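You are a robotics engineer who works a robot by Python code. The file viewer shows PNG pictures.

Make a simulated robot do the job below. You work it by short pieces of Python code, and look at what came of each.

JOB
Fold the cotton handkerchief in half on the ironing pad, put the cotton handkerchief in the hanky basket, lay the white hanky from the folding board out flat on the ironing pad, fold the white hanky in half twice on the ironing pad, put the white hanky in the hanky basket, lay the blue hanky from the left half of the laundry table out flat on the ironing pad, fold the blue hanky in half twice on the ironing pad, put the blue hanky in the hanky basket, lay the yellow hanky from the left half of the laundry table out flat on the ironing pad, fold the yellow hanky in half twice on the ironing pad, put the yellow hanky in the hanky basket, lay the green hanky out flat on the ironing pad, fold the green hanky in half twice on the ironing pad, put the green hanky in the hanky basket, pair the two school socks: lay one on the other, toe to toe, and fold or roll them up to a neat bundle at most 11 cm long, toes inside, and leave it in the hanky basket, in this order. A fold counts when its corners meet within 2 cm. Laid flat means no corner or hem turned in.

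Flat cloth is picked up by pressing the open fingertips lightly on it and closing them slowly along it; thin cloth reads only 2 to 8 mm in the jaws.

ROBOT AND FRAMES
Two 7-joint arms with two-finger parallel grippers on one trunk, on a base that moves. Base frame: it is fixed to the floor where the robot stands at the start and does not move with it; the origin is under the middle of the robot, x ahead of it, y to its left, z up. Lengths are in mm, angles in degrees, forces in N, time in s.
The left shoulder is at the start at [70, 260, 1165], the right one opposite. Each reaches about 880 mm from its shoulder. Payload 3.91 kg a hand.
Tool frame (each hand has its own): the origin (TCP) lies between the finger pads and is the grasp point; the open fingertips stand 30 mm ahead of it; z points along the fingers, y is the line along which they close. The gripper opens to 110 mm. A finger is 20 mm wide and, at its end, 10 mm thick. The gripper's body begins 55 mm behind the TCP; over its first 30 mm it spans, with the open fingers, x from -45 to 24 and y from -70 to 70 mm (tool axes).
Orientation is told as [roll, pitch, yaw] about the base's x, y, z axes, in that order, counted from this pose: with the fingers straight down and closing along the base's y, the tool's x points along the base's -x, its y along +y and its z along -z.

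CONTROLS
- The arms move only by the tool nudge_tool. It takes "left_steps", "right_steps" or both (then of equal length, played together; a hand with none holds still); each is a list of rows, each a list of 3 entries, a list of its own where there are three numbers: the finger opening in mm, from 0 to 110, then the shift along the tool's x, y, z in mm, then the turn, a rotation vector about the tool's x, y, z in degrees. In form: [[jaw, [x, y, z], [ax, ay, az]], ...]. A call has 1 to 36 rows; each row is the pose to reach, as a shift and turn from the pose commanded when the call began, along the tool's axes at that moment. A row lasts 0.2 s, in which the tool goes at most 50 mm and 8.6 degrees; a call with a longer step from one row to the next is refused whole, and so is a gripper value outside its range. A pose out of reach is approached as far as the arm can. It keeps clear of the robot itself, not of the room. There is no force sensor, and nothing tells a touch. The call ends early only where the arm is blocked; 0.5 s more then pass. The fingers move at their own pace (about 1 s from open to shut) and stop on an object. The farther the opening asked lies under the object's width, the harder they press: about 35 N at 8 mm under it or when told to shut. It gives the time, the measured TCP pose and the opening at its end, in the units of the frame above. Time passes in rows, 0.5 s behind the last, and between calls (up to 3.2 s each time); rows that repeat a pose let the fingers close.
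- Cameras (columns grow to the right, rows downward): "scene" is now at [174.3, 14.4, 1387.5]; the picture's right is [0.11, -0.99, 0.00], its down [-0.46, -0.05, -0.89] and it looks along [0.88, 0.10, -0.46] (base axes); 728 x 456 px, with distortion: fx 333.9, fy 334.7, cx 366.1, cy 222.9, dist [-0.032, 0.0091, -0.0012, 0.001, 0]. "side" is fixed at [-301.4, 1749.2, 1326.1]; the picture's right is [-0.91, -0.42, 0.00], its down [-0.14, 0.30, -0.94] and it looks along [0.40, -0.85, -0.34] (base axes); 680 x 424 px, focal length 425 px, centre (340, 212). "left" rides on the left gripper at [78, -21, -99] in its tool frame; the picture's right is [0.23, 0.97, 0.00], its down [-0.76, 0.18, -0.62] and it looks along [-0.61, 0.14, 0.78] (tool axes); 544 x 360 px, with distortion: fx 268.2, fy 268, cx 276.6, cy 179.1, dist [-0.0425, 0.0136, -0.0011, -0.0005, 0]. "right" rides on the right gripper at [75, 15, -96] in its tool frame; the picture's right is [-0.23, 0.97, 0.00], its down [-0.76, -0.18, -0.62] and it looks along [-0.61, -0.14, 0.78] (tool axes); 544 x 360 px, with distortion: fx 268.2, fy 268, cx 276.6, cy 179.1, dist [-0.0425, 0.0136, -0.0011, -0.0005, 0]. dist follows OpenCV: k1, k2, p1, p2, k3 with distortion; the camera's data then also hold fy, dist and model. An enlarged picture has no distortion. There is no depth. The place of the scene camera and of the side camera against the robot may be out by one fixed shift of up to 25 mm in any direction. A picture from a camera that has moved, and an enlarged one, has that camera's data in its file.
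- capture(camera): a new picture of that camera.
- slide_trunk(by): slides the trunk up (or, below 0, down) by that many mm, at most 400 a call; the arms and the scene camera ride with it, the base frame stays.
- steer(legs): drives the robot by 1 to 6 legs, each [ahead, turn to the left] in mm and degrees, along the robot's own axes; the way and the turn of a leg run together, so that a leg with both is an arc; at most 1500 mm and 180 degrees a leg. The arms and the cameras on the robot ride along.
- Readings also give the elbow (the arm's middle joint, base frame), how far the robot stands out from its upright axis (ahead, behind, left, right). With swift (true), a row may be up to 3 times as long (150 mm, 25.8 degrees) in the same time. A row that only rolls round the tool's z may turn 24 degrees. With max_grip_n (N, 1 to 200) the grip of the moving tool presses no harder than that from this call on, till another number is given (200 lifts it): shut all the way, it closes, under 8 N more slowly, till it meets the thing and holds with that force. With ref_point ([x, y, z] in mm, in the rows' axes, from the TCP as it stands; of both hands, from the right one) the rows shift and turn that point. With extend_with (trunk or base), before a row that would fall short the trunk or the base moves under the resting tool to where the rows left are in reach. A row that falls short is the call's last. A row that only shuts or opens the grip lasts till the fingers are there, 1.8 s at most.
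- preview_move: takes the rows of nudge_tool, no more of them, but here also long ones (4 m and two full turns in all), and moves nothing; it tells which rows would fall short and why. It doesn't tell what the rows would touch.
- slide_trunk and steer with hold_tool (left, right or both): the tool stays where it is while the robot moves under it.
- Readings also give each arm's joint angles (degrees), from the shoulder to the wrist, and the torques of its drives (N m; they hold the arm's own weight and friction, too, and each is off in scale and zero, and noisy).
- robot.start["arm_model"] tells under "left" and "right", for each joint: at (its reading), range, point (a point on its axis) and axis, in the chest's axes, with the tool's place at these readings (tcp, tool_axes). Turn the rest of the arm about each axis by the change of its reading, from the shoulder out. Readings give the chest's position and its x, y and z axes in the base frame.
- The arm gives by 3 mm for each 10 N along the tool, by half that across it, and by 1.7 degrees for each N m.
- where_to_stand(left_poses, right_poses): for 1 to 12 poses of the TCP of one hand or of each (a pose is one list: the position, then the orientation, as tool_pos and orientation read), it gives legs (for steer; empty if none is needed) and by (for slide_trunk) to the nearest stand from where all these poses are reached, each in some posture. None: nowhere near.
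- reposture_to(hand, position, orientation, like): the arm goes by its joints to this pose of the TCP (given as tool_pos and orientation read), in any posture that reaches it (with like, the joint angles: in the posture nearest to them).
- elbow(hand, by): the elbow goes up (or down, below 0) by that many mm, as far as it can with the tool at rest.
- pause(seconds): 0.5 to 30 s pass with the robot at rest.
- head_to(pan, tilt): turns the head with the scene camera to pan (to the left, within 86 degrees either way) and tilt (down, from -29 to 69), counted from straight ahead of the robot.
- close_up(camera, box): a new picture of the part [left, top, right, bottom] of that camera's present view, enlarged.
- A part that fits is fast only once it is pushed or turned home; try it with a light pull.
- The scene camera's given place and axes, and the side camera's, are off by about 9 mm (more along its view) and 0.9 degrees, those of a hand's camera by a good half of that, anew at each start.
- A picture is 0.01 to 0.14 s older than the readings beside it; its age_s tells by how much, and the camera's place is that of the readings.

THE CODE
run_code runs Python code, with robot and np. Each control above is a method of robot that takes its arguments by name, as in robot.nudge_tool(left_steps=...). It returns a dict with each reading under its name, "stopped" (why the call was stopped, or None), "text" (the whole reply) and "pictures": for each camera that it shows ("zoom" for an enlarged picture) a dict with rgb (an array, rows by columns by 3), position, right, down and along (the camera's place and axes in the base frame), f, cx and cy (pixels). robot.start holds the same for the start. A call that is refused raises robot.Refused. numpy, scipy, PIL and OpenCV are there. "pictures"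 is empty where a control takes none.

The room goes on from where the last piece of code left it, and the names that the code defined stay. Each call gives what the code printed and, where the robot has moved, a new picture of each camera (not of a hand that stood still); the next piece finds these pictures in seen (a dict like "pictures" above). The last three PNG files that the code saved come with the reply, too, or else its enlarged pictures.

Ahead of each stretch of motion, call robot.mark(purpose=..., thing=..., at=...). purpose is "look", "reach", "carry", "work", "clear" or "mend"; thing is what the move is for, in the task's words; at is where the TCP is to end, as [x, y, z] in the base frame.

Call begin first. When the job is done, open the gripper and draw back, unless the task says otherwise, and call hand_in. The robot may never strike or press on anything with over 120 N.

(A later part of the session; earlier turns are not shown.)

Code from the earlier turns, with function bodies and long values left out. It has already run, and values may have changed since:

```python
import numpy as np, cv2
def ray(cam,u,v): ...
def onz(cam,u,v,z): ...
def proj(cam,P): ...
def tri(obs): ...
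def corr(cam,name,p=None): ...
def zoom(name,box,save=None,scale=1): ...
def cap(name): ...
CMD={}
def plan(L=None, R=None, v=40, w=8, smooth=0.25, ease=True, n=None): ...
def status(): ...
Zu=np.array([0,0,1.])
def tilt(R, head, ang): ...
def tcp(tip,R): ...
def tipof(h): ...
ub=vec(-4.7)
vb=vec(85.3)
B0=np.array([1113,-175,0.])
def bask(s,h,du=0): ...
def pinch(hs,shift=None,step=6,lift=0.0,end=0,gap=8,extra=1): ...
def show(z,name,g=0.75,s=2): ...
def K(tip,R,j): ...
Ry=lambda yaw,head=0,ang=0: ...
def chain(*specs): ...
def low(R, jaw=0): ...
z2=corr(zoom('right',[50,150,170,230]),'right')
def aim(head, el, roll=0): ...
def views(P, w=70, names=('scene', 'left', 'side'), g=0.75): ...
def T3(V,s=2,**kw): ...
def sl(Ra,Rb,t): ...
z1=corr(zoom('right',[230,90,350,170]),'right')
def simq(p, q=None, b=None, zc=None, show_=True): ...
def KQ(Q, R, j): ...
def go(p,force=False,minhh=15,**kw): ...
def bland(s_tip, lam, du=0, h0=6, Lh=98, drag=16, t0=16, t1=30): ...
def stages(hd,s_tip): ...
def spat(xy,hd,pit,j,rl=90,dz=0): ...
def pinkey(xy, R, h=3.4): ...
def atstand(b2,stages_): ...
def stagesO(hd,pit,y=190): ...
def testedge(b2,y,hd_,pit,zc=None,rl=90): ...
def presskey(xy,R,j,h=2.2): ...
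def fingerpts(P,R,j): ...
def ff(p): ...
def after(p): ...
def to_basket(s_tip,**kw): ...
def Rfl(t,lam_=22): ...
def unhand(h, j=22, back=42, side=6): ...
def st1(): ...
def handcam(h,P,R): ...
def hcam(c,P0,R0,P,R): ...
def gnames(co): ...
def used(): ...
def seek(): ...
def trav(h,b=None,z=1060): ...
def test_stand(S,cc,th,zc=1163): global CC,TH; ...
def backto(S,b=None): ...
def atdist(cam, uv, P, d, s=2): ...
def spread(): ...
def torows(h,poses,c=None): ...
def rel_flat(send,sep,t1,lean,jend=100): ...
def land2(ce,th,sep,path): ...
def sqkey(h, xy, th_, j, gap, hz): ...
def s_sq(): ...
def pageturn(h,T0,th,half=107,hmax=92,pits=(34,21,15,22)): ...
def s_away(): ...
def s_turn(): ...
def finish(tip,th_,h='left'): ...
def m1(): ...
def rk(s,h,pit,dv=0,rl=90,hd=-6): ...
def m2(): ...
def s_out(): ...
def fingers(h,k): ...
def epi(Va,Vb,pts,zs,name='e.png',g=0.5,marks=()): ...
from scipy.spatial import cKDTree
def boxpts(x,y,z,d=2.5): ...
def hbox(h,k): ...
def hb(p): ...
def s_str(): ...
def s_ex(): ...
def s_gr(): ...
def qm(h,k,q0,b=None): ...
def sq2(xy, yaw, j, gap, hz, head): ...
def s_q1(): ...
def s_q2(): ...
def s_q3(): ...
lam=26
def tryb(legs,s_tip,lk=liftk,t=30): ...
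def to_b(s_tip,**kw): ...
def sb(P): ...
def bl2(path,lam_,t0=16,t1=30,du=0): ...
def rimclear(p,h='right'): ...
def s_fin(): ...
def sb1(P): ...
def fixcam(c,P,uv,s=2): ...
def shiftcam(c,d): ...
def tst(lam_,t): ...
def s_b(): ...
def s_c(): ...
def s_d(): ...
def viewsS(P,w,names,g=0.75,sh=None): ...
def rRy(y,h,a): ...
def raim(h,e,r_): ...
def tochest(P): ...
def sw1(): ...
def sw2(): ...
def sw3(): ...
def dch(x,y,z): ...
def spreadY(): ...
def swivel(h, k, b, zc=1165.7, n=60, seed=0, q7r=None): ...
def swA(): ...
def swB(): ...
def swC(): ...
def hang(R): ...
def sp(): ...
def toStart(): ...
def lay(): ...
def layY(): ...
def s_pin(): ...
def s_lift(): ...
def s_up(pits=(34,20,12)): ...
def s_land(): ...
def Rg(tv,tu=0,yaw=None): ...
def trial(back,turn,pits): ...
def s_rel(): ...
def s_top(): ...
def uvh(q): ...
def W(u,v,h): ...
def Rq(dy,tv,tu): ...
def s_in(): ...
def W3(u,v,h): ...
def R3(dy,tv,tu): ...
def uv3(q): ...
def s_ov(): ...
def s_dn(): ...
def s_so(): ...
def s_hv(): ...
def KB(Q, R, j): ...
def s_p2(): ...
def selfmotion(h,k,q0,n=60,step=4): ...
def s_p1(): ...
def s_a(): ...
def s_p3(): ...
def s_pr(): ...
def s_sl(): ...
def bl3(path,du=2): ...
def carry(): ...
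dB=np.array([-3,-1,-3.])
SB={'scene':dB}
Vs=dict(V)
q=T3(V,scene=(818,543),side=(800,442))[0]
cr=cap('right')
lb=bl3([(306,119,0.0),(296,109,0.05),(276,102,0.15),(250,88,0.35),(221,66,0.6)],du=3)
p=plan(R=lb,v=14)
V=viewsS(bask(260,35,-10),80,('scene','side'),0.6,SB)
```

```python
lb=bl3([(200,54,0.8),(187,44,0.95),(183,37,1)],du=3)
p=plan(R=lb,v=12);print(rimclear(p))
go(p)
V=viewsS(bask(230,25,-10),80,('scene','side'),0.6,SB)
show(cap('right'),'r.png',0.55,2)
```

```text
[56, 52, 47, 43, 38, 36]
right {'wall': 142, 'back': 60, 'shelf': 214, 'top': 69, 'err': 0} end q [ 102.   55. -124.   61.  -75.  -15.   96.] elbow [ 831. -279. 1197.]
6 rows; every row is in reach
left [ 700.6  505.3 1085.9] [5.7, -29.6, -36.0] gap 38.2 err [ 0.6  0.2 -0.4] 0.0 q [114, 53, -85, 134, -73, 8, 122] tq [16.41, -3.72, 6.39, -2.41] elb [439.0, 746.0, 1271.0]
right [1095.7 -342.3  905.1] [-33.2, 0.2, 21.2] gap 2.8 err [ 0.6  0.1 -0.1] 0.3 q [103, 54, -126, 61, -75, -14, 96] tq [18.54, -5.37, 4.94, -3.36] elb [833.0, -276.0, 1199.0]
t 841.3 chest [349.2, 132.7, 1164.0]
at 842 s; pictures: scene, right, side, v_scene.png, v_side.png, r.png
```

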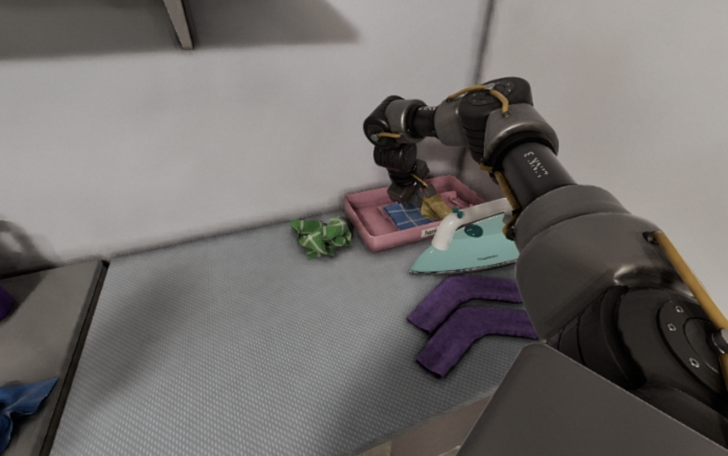

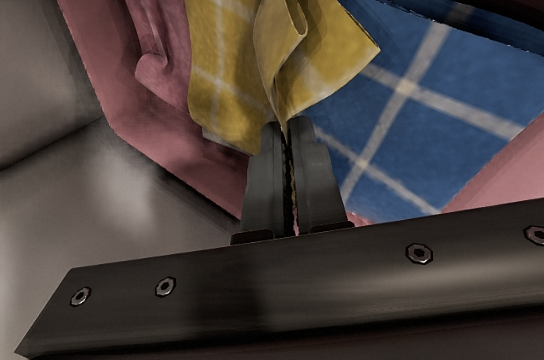

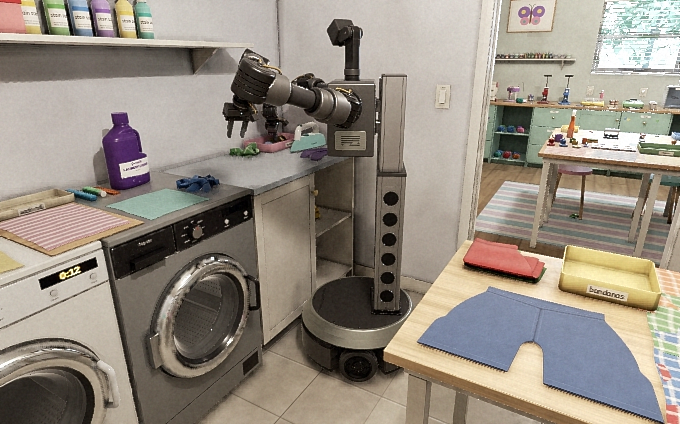

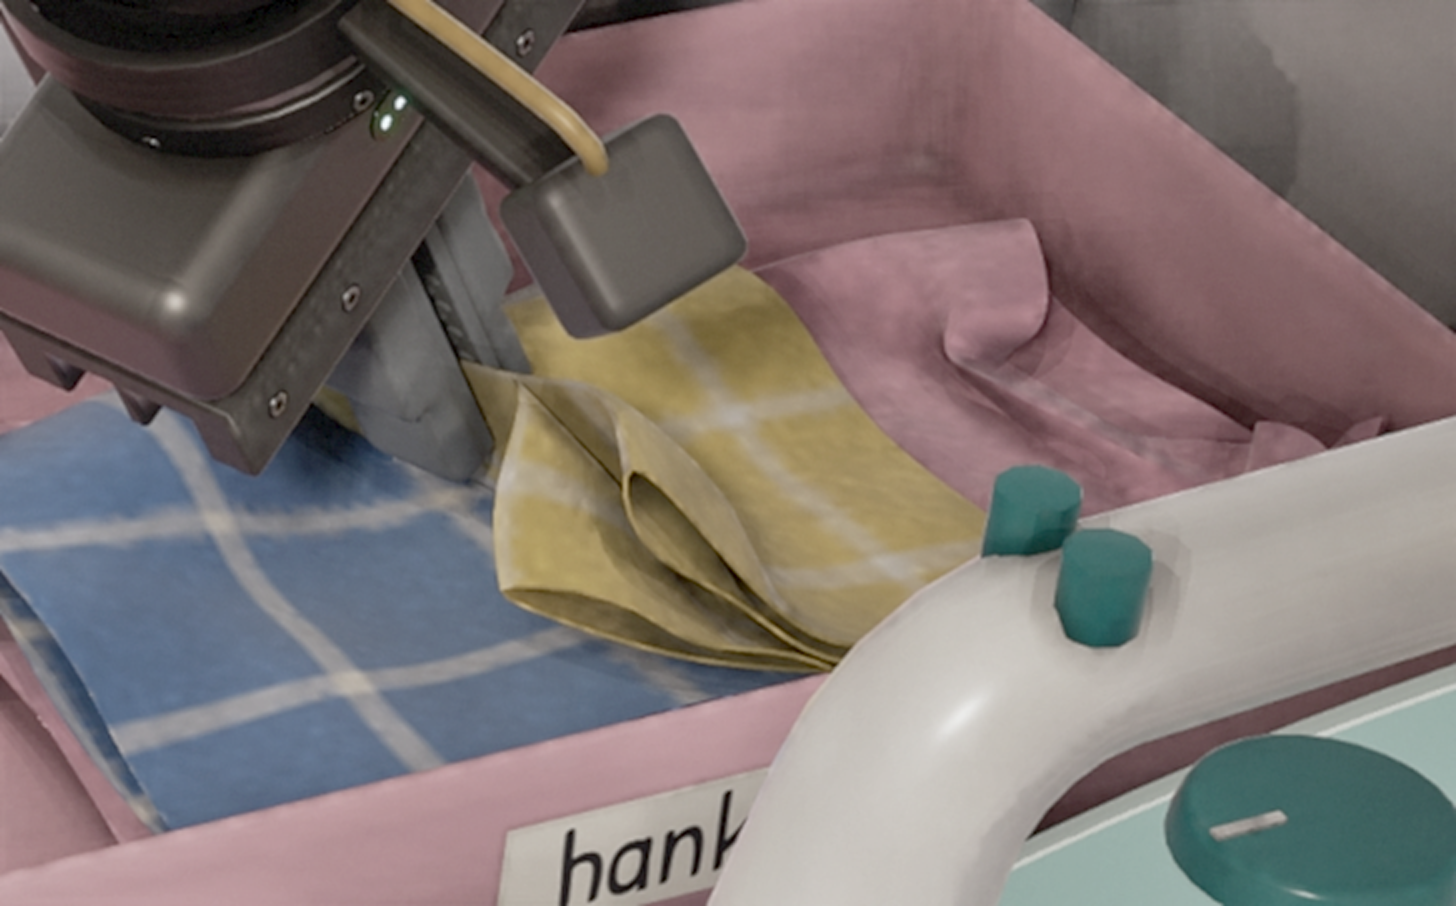

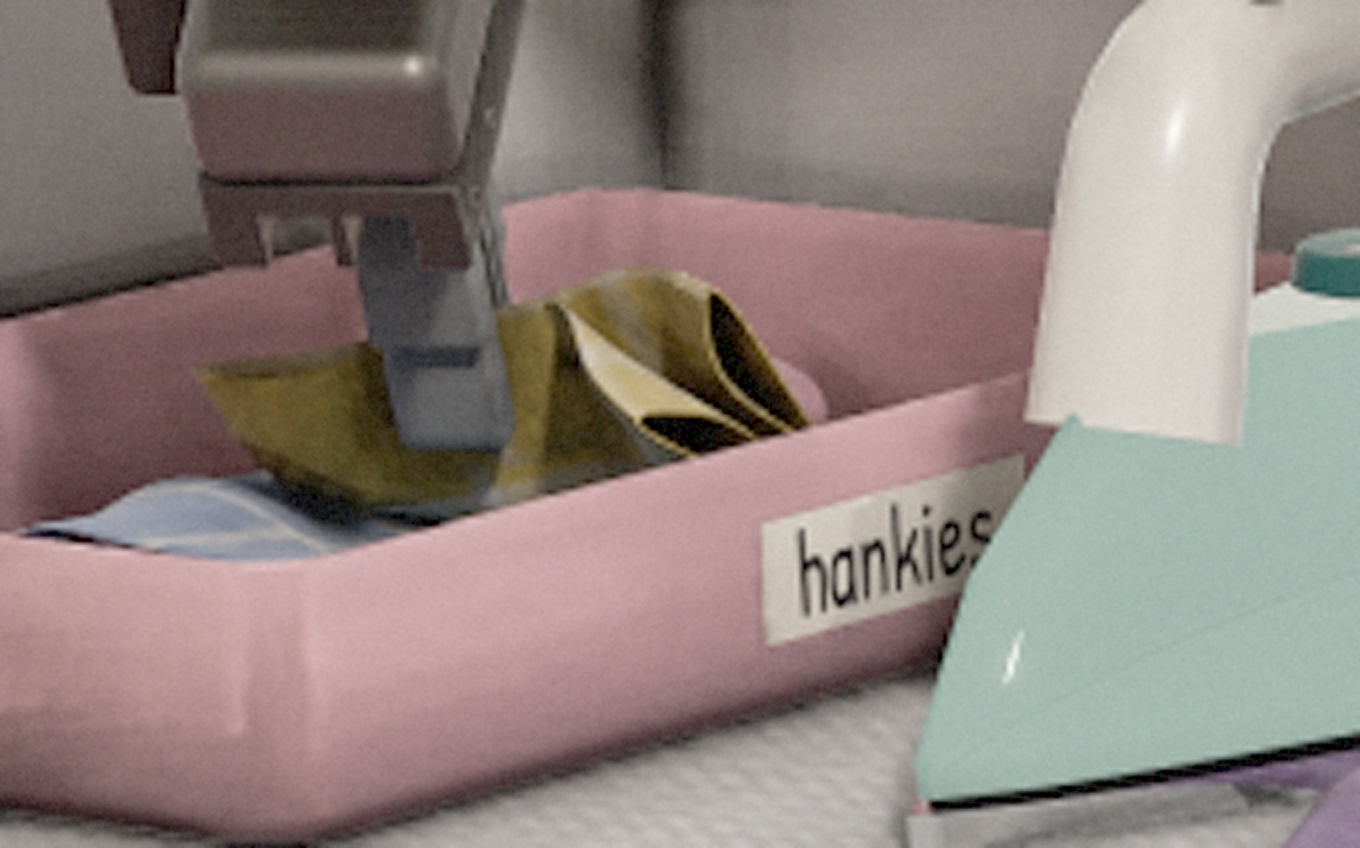

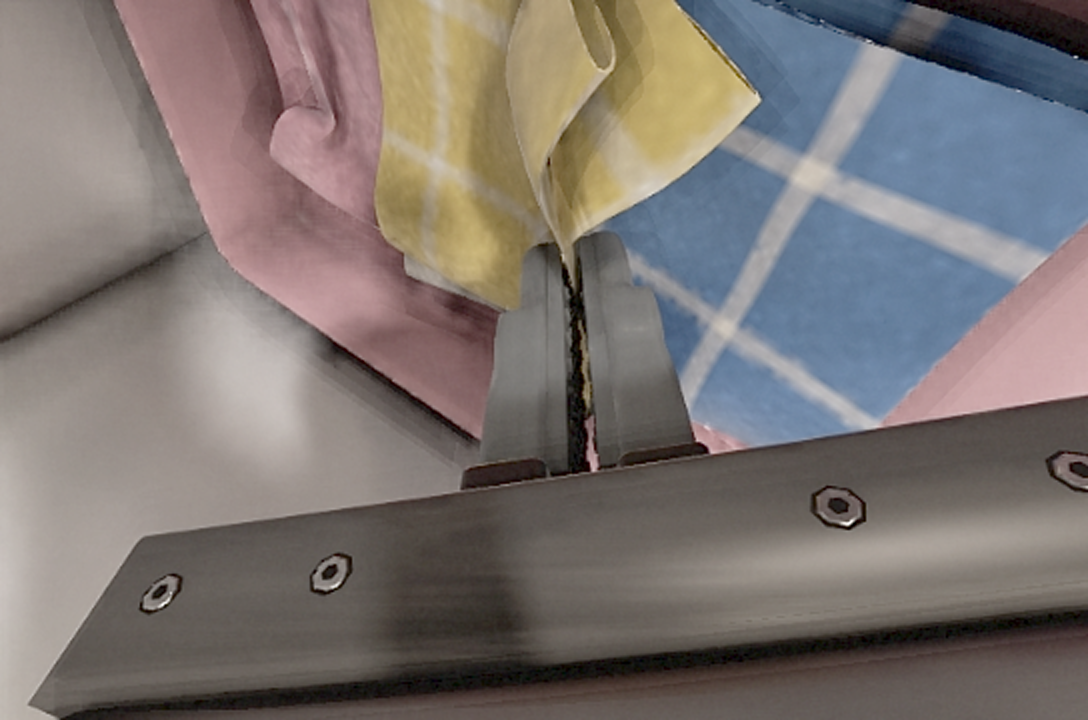

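```python
Rf=Rfl(42,lam-4);Rup=tilt(Ry(14),-58,26)
def s_fin(): return plan(R=[K(bask(177,33,3),Rf,0)],v=10,w=5)
def s_un():
    P,R=CMD['right'];n=R[:,1]*np.sign(R[2,1]);P1=P+n*6.5
    return {'right':[(P1,R,16),(P1+vb*6+Zu*1.5,R,16),(P1+vb*15+Zu*4,R,16),(P1+vb*28+Zu*10,R,16),(P1+vb*42+Zu*24,R,16)]}
def s_aw(): return plan(R=[K(bask(125,105,-14),sl(Rf,Rup,0.5),22),K((1010,-290,1000),tilt(Ry(16),-60,25),22)],v=35)
p=chain(s_fin,s_un,s_aw);print(rimclear(p));simq(p)
hp=np.array([[900,y,990.] for y in range(-460,-270,10)]+[[900,-290,1000.]]);print(min(cKDTree(hbox('right',k)).query(hp)[0].min() for k in p['right']))
robot.mark(purpose='clear',thing='yellow hanky (folded)',at=[float(x) for x in p['right'][-1][0].round(0)])
go(p)
V=viewsS(bask(225,20,-10),85,('scene','side','right'),0.6,SB)
```

```text
[35, 34, 33, 33, 36, 37, 37, 36, 35, 52, 78, 72, 79, 91, 98]
   right margin [30, 69, 0, 47, 0, 94, 50] err 0.5
58.60887702859171
right {'wall': 145, 'back': 61, 'shelf': 99, 'top': 48, 'err': 0} end q [ 140.   58. -147.   97.  -84.   -1.  122.] elbow [ 765. -321. 1313.]
15 rows; every row is in reach
left [ 700.7  505.4 1085.8] [5.7, -29.5, -35.9] gap 38.2 err [ 0.7  0.3 -0.5] 0.1 q [114, 53, -85, 134, -73, 8, 122] tq [17.31, -3.6, 7.37, -1.93] elb [439.0, 746.0, 1271.0]
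right [1004.1 -278.6 1026.4] [-24.4, -6.0, 17.3] gap 21.7 err [ 0.4  0.4 -0.8] 0.1 q [140, 58, -147, 97, -84, -1, 122] tq [14.84, -14.07, 6.19, -3.6] elb [765.0, -321.0, 1312.0]
t 845.0 chest [349.4, 132.8, 1164.0]
at 845 s; pictures: scene, right, side, v_scene.png, v_side.png, v_right.png
```

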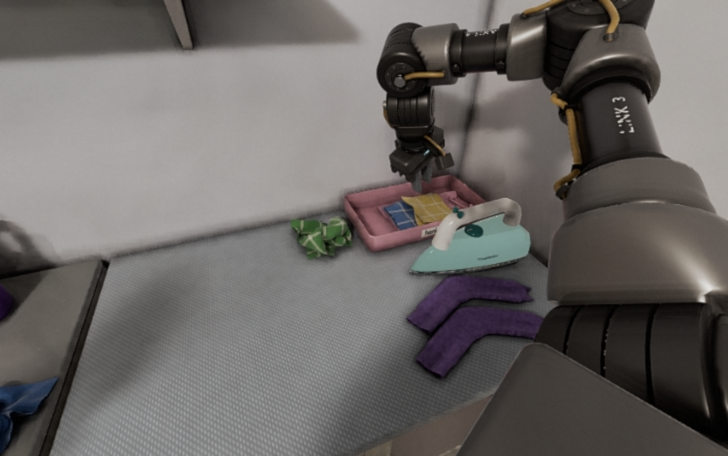

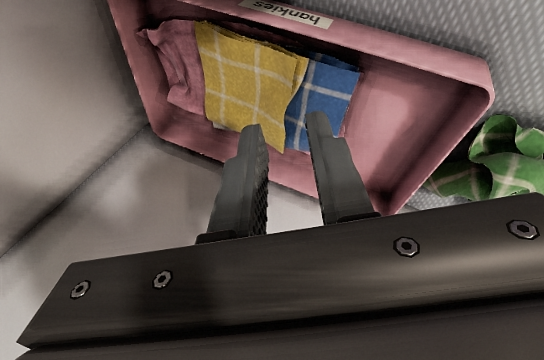

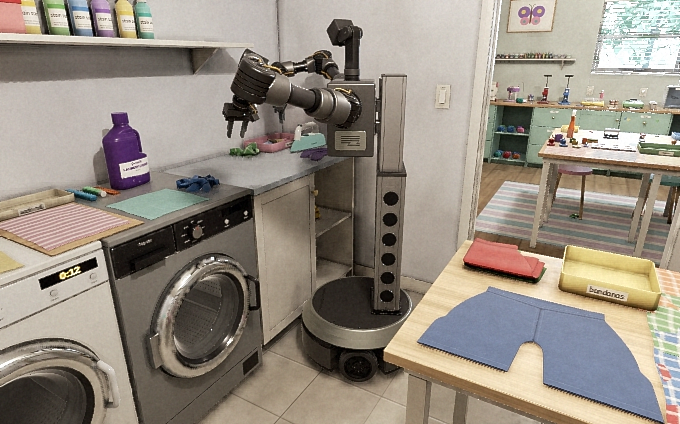

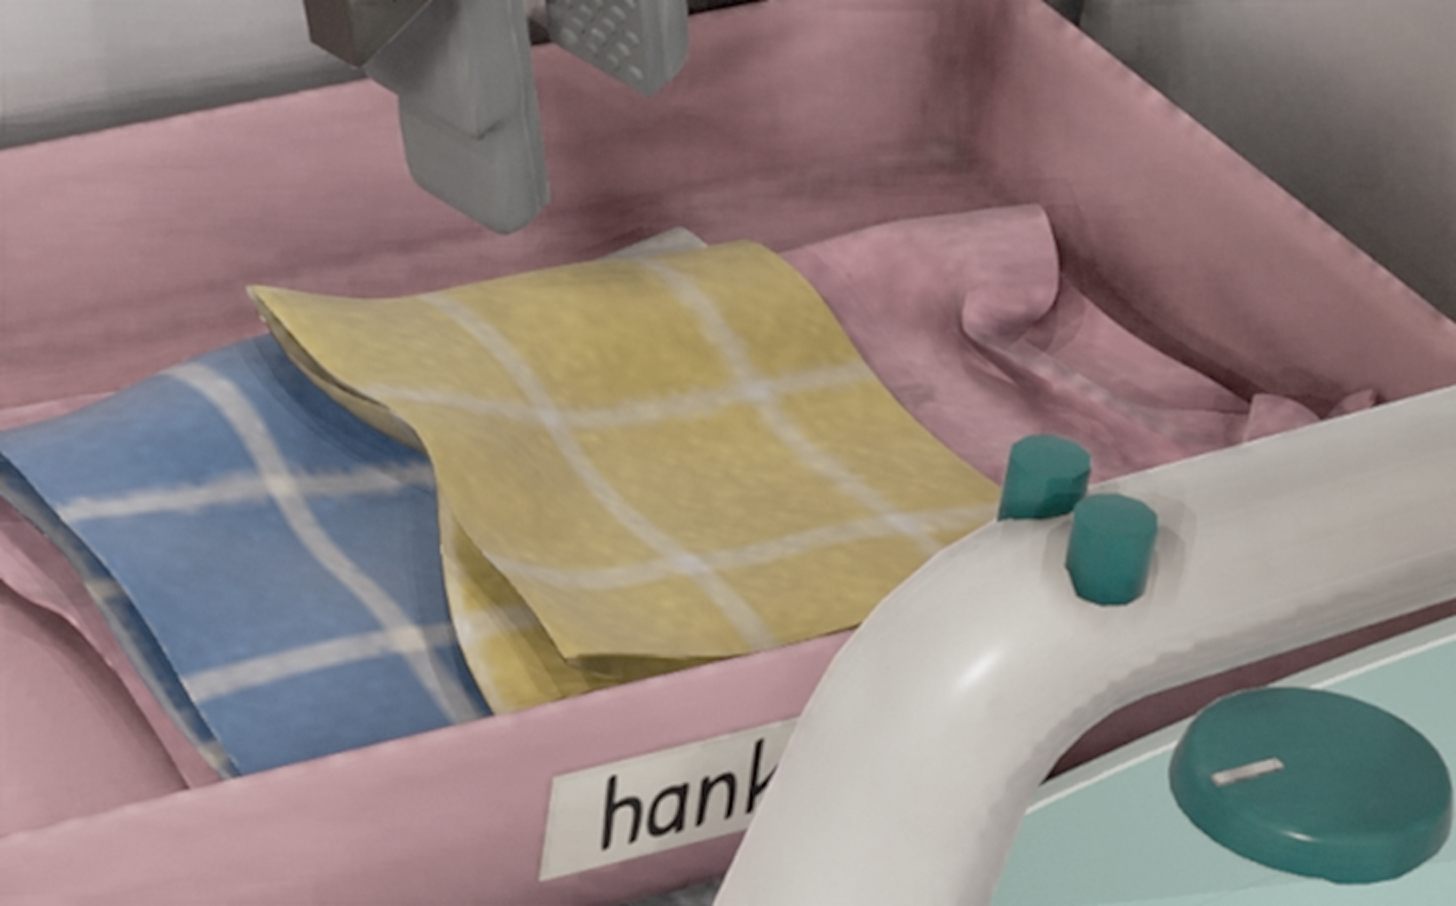

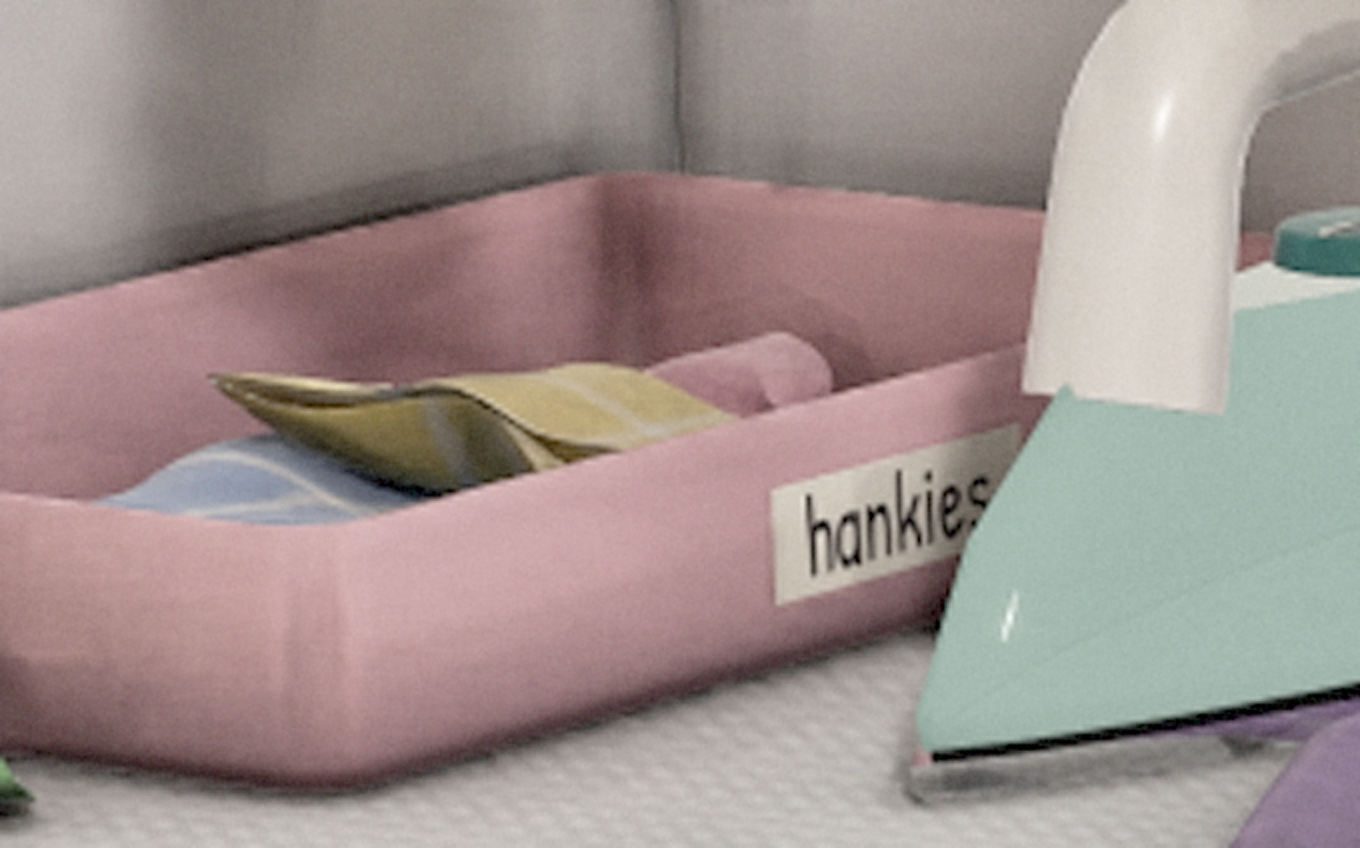

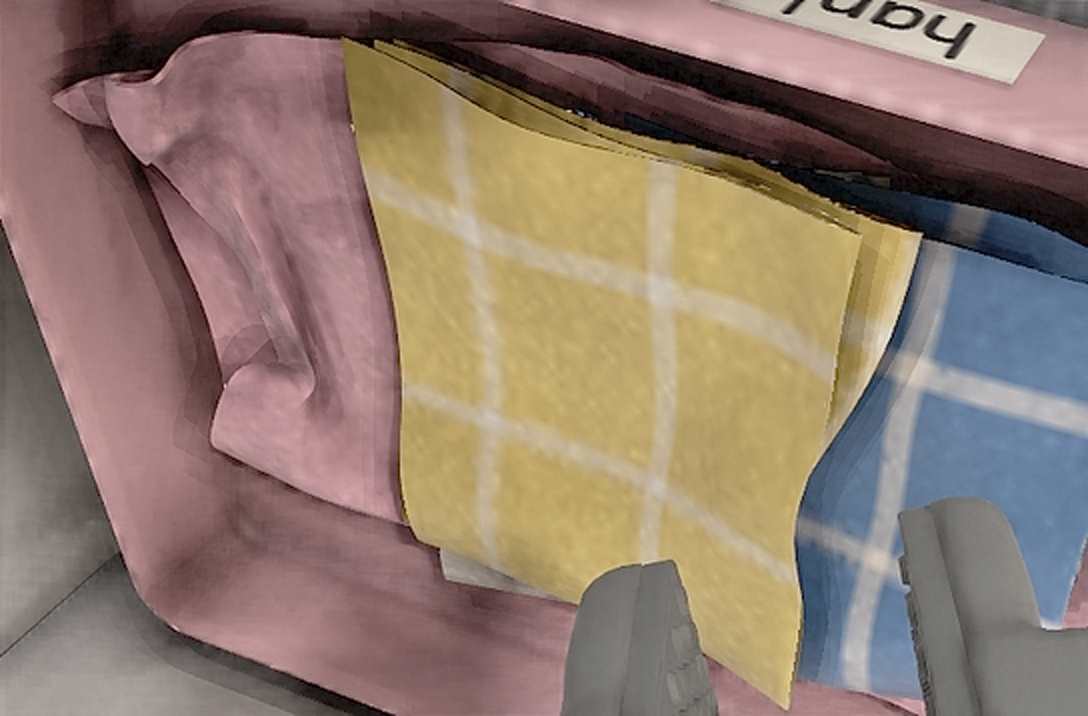

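```python
import datetime as dtm, inspect
status()
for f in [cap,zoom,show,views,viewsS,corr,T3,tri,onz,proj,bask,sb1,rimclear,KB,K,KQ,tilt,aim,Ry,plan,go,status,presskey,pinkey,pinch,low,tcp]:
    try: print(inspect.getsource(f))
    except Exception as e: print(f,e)
```

```text
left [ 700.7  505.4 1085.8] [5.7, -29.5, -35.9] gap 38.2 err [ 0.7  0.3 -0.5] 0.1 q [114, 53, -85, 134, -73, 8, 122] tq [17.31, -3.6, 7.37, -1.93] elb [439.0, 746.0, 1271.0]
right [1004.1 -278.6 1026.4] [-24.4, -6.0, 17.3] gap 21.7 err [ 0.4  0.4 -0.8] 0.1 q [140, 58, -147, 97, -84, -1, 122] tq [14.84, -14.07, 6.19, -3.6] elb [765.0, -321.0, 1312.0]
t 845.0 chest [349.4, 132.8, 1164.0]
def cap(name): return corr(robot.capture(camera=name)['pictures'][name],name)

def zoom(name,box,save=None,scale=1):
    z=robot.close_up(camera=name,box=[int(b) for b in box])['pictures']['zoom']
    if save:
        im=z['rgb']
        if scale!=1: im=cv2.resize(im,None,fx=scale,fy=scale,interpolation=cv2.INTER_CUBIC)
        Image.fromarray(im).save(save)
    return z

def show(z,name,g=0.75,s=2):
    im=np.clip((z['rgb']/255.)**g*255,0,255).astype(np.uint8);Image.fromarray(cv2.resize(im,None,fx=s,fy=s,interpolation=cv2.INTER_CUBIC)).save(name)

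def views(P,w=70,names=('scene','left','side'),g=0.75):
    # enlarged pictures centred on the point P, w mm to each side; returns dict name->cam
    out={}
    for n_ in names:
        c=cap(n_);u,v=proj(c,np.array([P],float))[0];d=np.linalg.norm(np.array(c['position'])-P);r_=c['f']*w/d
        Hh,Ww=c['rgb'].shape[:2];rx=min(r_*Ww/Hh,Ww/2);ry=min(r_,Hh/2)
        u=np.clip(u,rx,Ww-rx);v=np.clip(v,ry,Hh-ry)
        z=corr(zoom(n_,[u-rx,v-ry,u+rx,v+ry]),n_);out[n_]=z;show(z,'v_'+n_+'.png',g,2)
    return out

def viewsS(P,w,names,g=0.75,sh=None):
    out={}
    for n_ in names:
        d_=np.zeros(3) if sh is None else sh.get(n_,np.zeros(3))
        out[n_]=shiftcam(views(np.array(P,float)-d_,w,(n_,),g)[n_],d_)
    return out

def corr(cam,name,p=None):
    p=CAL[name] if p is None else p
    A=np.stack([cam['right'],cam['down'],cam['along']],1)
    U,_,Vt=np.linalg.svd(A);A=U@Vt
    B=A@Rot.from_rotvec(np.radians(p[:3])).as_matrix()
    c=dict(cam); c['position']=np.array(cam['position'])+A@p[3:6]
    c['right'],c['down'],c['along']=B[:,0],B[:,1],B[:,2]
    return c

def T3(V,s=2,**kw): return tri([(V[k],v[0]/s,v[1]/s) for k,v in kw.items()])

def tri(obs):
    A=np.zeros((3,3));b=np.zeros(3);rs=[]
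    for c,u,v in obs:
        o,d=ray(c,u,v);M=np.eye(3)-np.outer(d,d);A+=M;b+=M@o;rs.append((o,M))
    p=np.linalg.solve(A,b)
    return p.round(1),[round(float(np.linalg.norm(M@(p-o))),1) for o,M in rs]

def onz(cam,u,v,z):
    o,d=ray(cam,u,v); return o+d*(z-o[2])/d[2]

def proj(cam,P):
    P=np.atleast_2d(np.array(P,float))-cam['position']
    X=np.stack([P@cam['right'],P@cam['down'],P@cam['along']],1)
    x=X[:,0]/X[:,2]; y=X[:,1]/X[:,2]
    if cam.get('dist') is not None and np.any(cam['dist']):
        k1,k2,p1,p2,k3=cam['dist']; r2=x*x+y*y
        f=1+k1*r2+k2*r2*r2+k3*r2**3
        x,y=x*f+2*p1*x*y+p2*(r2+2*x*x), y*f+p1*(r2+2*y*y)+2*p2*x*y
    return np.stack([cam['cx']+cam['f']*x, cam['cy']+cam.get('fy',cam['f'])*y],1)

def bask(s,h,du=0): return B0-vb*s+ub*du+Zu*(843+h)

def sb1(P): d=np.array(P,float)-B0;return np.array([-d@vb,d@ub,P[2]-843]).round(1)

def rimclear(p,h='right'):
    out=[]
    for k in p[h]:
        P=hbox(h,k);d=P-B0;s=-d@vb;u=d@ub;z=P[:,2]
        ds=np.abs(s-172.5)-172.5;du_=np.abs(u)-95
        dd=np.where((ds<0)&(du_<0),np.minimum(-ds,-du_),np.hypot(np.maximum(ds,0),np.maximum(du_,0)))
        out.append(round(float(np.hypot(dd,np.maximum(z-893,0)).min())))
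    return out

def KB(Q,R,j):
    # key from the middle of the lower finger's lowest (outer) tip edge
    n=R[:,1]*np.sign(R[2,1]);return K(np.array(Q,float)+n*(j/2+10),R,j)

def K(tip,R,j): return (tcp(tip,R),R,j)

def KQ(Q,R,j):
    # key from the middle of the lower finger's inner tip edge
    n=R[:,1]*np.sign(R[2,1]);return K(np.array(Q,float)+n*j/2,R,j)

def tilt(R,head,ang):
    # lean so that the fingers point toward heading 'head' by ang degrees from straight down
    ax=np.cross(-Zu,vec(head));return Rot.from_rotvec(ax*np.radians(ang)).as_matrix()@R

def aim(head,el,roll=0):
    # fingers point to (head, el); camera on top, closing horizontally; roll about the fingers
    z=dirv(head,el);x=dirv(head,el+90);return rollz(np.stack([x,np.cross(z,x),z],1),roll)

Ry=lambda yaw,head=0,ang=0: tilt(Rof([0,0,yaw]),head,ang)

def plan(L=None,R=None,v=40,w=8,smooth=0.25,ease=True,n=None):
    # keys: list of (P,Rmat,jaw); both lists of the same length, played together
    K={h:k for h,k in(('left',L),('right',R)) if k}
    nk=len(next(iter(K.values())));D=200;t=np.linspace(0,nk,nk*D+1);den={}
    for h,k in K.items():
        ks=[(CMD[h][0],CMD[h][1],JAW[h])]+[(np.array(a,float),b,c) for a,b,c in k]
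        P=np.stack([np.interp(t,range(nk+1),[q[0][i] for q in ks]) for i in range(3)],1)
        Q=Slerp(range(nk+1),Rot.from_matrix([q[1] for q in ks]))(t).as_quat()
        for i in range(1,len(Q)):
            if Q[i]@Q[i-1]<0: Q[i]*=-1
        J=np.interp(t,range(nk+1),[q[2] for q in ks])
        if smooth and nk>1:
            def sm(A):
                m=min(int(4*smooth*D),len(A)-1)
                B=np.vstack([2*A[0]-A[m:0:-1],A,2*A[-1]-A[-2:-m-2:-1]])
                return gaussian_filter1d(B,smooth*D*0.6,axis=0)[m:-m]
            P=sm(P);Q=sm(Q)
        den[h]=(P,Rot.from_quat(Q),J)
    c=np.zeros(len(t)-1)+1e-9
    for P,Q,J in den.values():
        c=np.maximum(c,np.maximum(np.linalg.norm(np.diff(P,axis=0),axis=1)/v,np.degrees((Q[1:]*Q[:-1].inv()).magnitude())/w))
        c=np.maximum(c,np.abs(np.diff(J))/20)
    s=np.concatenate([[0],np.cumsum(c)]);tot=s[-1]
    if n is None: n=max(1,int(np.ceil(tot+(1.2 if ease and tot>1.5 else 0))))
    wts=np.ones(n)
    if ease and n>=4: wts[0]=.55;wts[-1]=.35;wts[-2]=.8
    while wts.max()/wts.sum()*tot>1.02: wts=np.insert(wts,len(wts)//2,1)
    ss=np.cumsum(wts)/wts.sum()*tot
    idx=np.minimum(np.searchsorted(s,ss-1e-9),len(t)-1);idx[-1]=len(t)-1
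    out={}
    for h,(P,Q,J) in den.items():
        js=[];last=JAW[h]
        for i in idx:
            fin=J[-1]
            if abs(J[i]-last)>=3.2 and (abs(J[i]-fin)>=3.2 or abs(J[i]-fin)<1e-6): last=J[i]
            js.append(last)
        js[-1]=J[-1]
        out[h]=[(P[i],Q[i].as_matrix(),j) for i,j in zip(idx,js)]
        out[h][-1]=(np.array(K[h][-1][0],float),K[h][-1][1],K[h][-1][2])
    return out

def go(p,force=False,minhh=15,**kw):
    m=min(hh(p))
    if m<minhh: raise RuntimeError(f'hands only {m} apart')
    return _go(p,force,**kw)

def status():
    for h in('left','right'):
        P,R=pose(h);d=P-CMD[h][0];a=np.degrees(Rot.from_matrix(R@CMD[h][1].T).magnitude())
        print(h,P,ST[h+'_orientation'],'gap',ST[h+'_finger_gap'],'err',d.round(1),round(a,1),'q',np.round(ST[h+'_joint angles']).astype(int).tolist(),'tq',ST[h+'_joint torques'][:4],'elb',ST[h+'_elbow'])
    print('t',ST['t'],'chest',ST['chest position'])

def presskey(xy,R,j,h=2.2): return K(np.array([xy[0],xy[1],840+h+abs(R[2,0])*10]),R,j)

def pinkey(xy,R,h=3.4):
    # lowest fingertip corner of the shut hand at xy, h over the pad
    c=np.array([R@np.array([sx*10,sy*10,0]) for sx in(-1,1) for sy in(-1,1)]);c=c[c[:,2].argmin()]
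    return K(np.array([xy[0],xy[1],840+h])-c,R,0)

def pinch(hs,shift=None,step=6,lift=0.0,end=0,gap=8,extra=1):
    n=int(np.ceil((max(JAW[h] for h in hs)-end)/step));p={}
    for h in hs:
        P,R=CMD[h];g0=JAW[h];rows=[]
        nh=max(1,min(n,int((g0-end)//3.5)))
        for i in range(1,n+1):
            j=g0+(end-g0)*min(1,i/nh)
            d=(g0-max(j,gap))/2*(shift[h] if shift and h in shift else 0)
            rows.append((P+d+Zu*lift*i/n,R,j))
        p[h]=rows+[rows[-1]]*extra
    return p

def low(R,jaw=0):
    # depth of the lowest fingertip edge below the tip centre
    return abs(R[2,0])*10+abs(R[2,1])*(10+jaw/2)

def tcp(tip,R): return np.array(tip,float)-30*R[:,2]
at 845 s; pictures: none, as the robot has not moved
```

```python
V=viewsS(bask(225,30,0),110,('scene','right','side'),0.75,SB)
print(B0,vb,ub,lam)
```

```text
[1113. -175.    0.] [0.08193851 0.99663739 0.        ] [ 0.99663739 -0.08193851  0.        ] 26
at 845 s; pictures: v_scene.png, v_right.png, v_side.png
```

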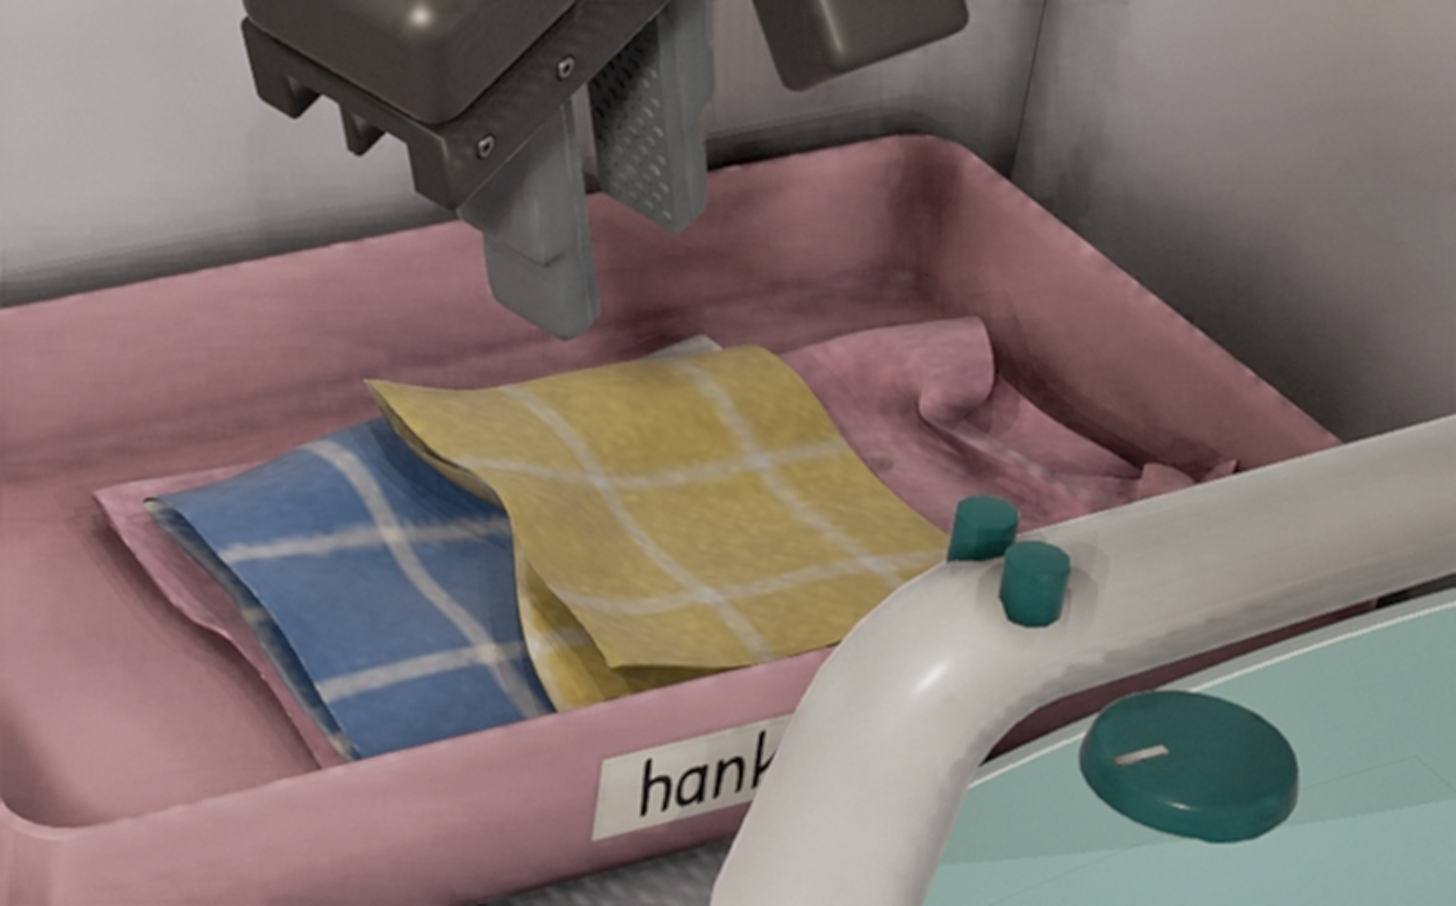

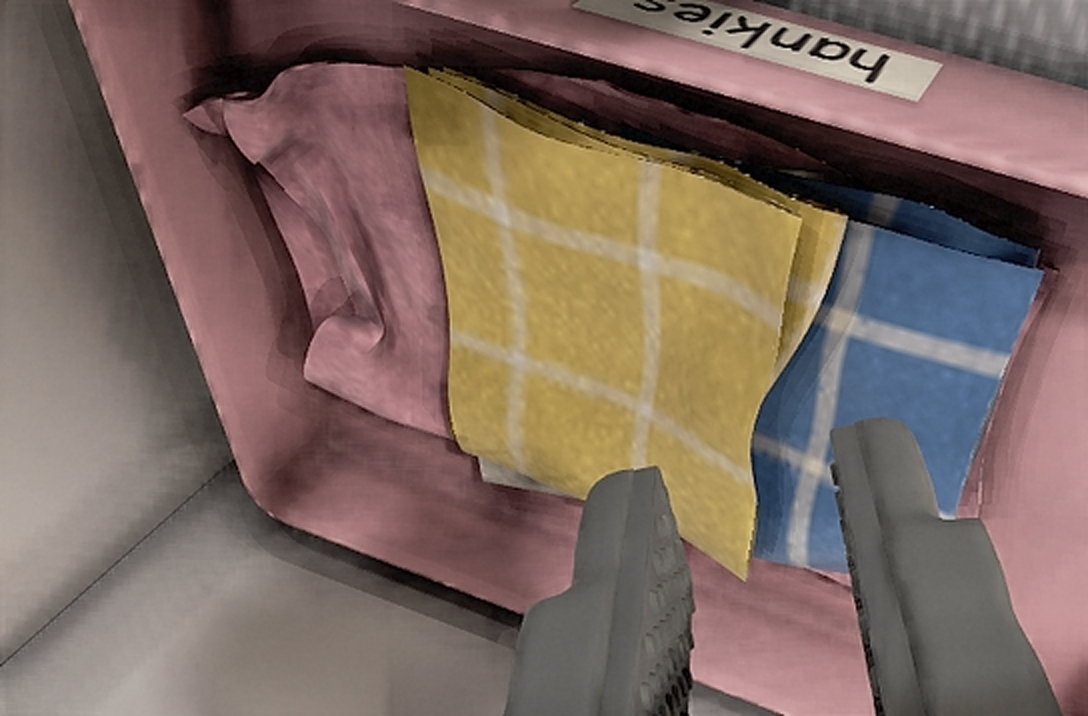

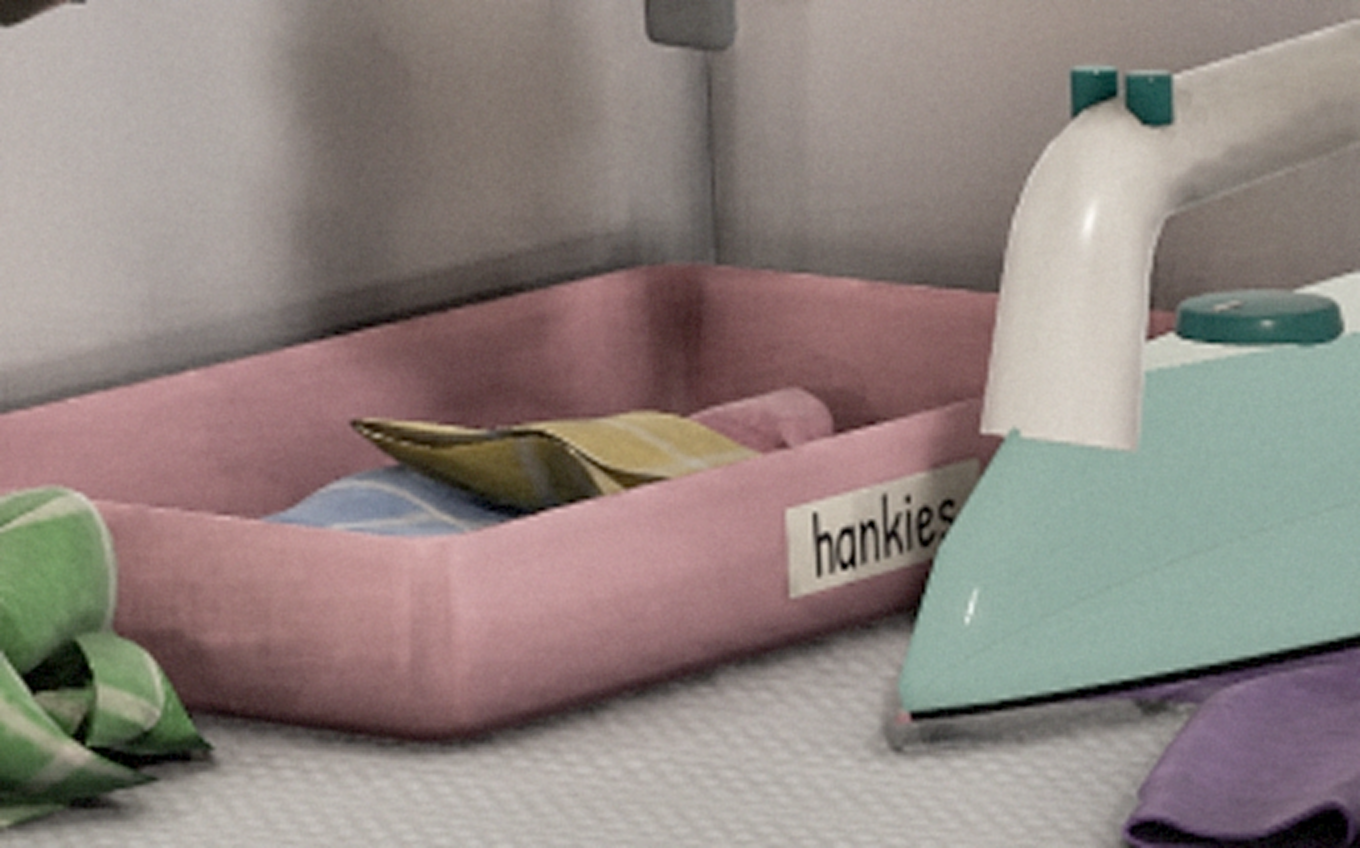

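```python
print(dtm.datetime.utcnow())
status()
Pfl=T3(V,scene=(367,380),right=(746,581),side=(354,423));print('far-left',Pfl,sb1(Pfl[0]))
Pu=T3(V,scene=(612,666),right=(801,219));print('upper crease end',Pu,sb1(Pu[0]))
for h in (10,15,20,25):
    print(h,'lower crease end',sb1(onz(V['right'],848/2,216/2,843+h)),'top corner',sb1(onz(V['right'],403/2,66/2,843+h)),'lower',sb1(onz(V['right'],430/2,68/2,843+h)))
Pfr=T3(V,scene=(765,347),right=(458,447));print('far-right',Pfr,sb1(Pfr[0]))
c=cap('right')
Pc=onz(V['right'],415/2,70/2,860);u,v=proj(c,Pc)[0]
z1=corr(zoom('right',[u-30,v-25,u+60,v+35]),'right');show(z1,'z1.png',0.7,2)
Pc=onz(V['right'],820/2,220/2,865);u,v=proj(c,Pc)[0]
z2=corr(zoom('right',[u-55,v-25,u+35,v+35]),'right');show(z2,'z2.png',0.7,2)
```

```text
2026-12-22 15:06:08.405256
left [ 700.7  505.4 1085.8] [5.7, -29.5, -35.9] gap 38.2 err [ 0.7  0.3 -0.5] 0.1 q [114, 53, -85, 134, -73, 8, 122] tq [17.31, -3.6, 7.37, -1.93] elb [439.0, 746.0, 1271.0]
right [1004.1 -278.6 1026.4] [-24.4, -6.0, 17.3] gap 21.7 err [ 0.4  0.4 -0.8] 0.1 q [140, 58, -147, 97, -84, -1, 122] tq [14.84, -14.07, 6.19, -3.6] elb [765.0, -321.0, 1312.0]
t 845.0 chest [349.4, 132.8, 1164.0]
far-left (array([1150.4, -331. ,  882.5]), [0.2, 0.3, 0.2]) [152.4  50.1  39.5]
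upper crease end (array([1035.1, -324.4,  873.7]), [0.4, 0.4]) [155.3 -65.4  30.7]
10 lower crease end [149.1 -58.7  10. ] top corner [276.4 -63.8  10. ] lower [267.9 -65.3  10. ]
15 lower crease end [148.  -61.3  15. ] top corner [272.8 -66.4  15. ] lower [264.5 -67.8  15. ]
20 lower crease end [146.9 -64.   20. ] top corner [269.1 -68.9  20. ] lower [261.  -70.4  20. ]
25 lower crease end [145.9 -66.6  25. ] top corner [265.5 -71.5  25. ] lower [257.5 -72.9  25. ]
far-right (array([1143.8, -446.1,  865.8]), [0.6, 0.6]) [267.7  52.9  22.8]
Traceback (most recent call last):
  File "code543", line 10, in <module>
    z1=corr(zoom('right',[u-30,v-25,u+60,v+35]),'right');show(z1,'z1.png',0.7,2)
            ~~~~^^^^^^^^^^^^^^^^^^^^^^^^^^^^^^^
  File "code14", line 3, in zoom
    z=robot.close_up(camera=name,box=[int(b) for b in box])['pictures']['zoom']
      ~~~~~~~~~~~~~~^^^^^^^^^^^^^^^^^^^^^^^^^^^^^^^^^^^^^^^
Refused: -3 is not a number from 0 to 360
at 845 s; pictures: none, as the robot has not moved
```

```python
def zat(name,P,rx=45,s=2,g=0.7,fn=None,sh=None):
    c=cap(name);d_=np.zeros(3) if sh is None else sh.get(name,np.zeros(3))
    u,v=proj(c,np.array(P,float)-d_)[0];Hh,Ww=c['rgb'].shape[:2];ry=rx*Hh/Ww
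    u=np.clip(u,rx,Ww-rx);v=np.clip(v,ry,Hh-ry)
    z=shiftcam(corr(zoom(name,[u-rx,v-ry,u+rx,v+ry]),name),d_);show(z,fn or 'z_'+name+'.png',g,s);return z
z1=zat('right',onz(V['right'],415/2,70/2,860),45,fn='z1.png')
z2=zat('right',onz(V['right'],820/2,220/2,865),45,fn='z2.png')
```

```text
at 845 s; pictures: z1.png, z2.png
```

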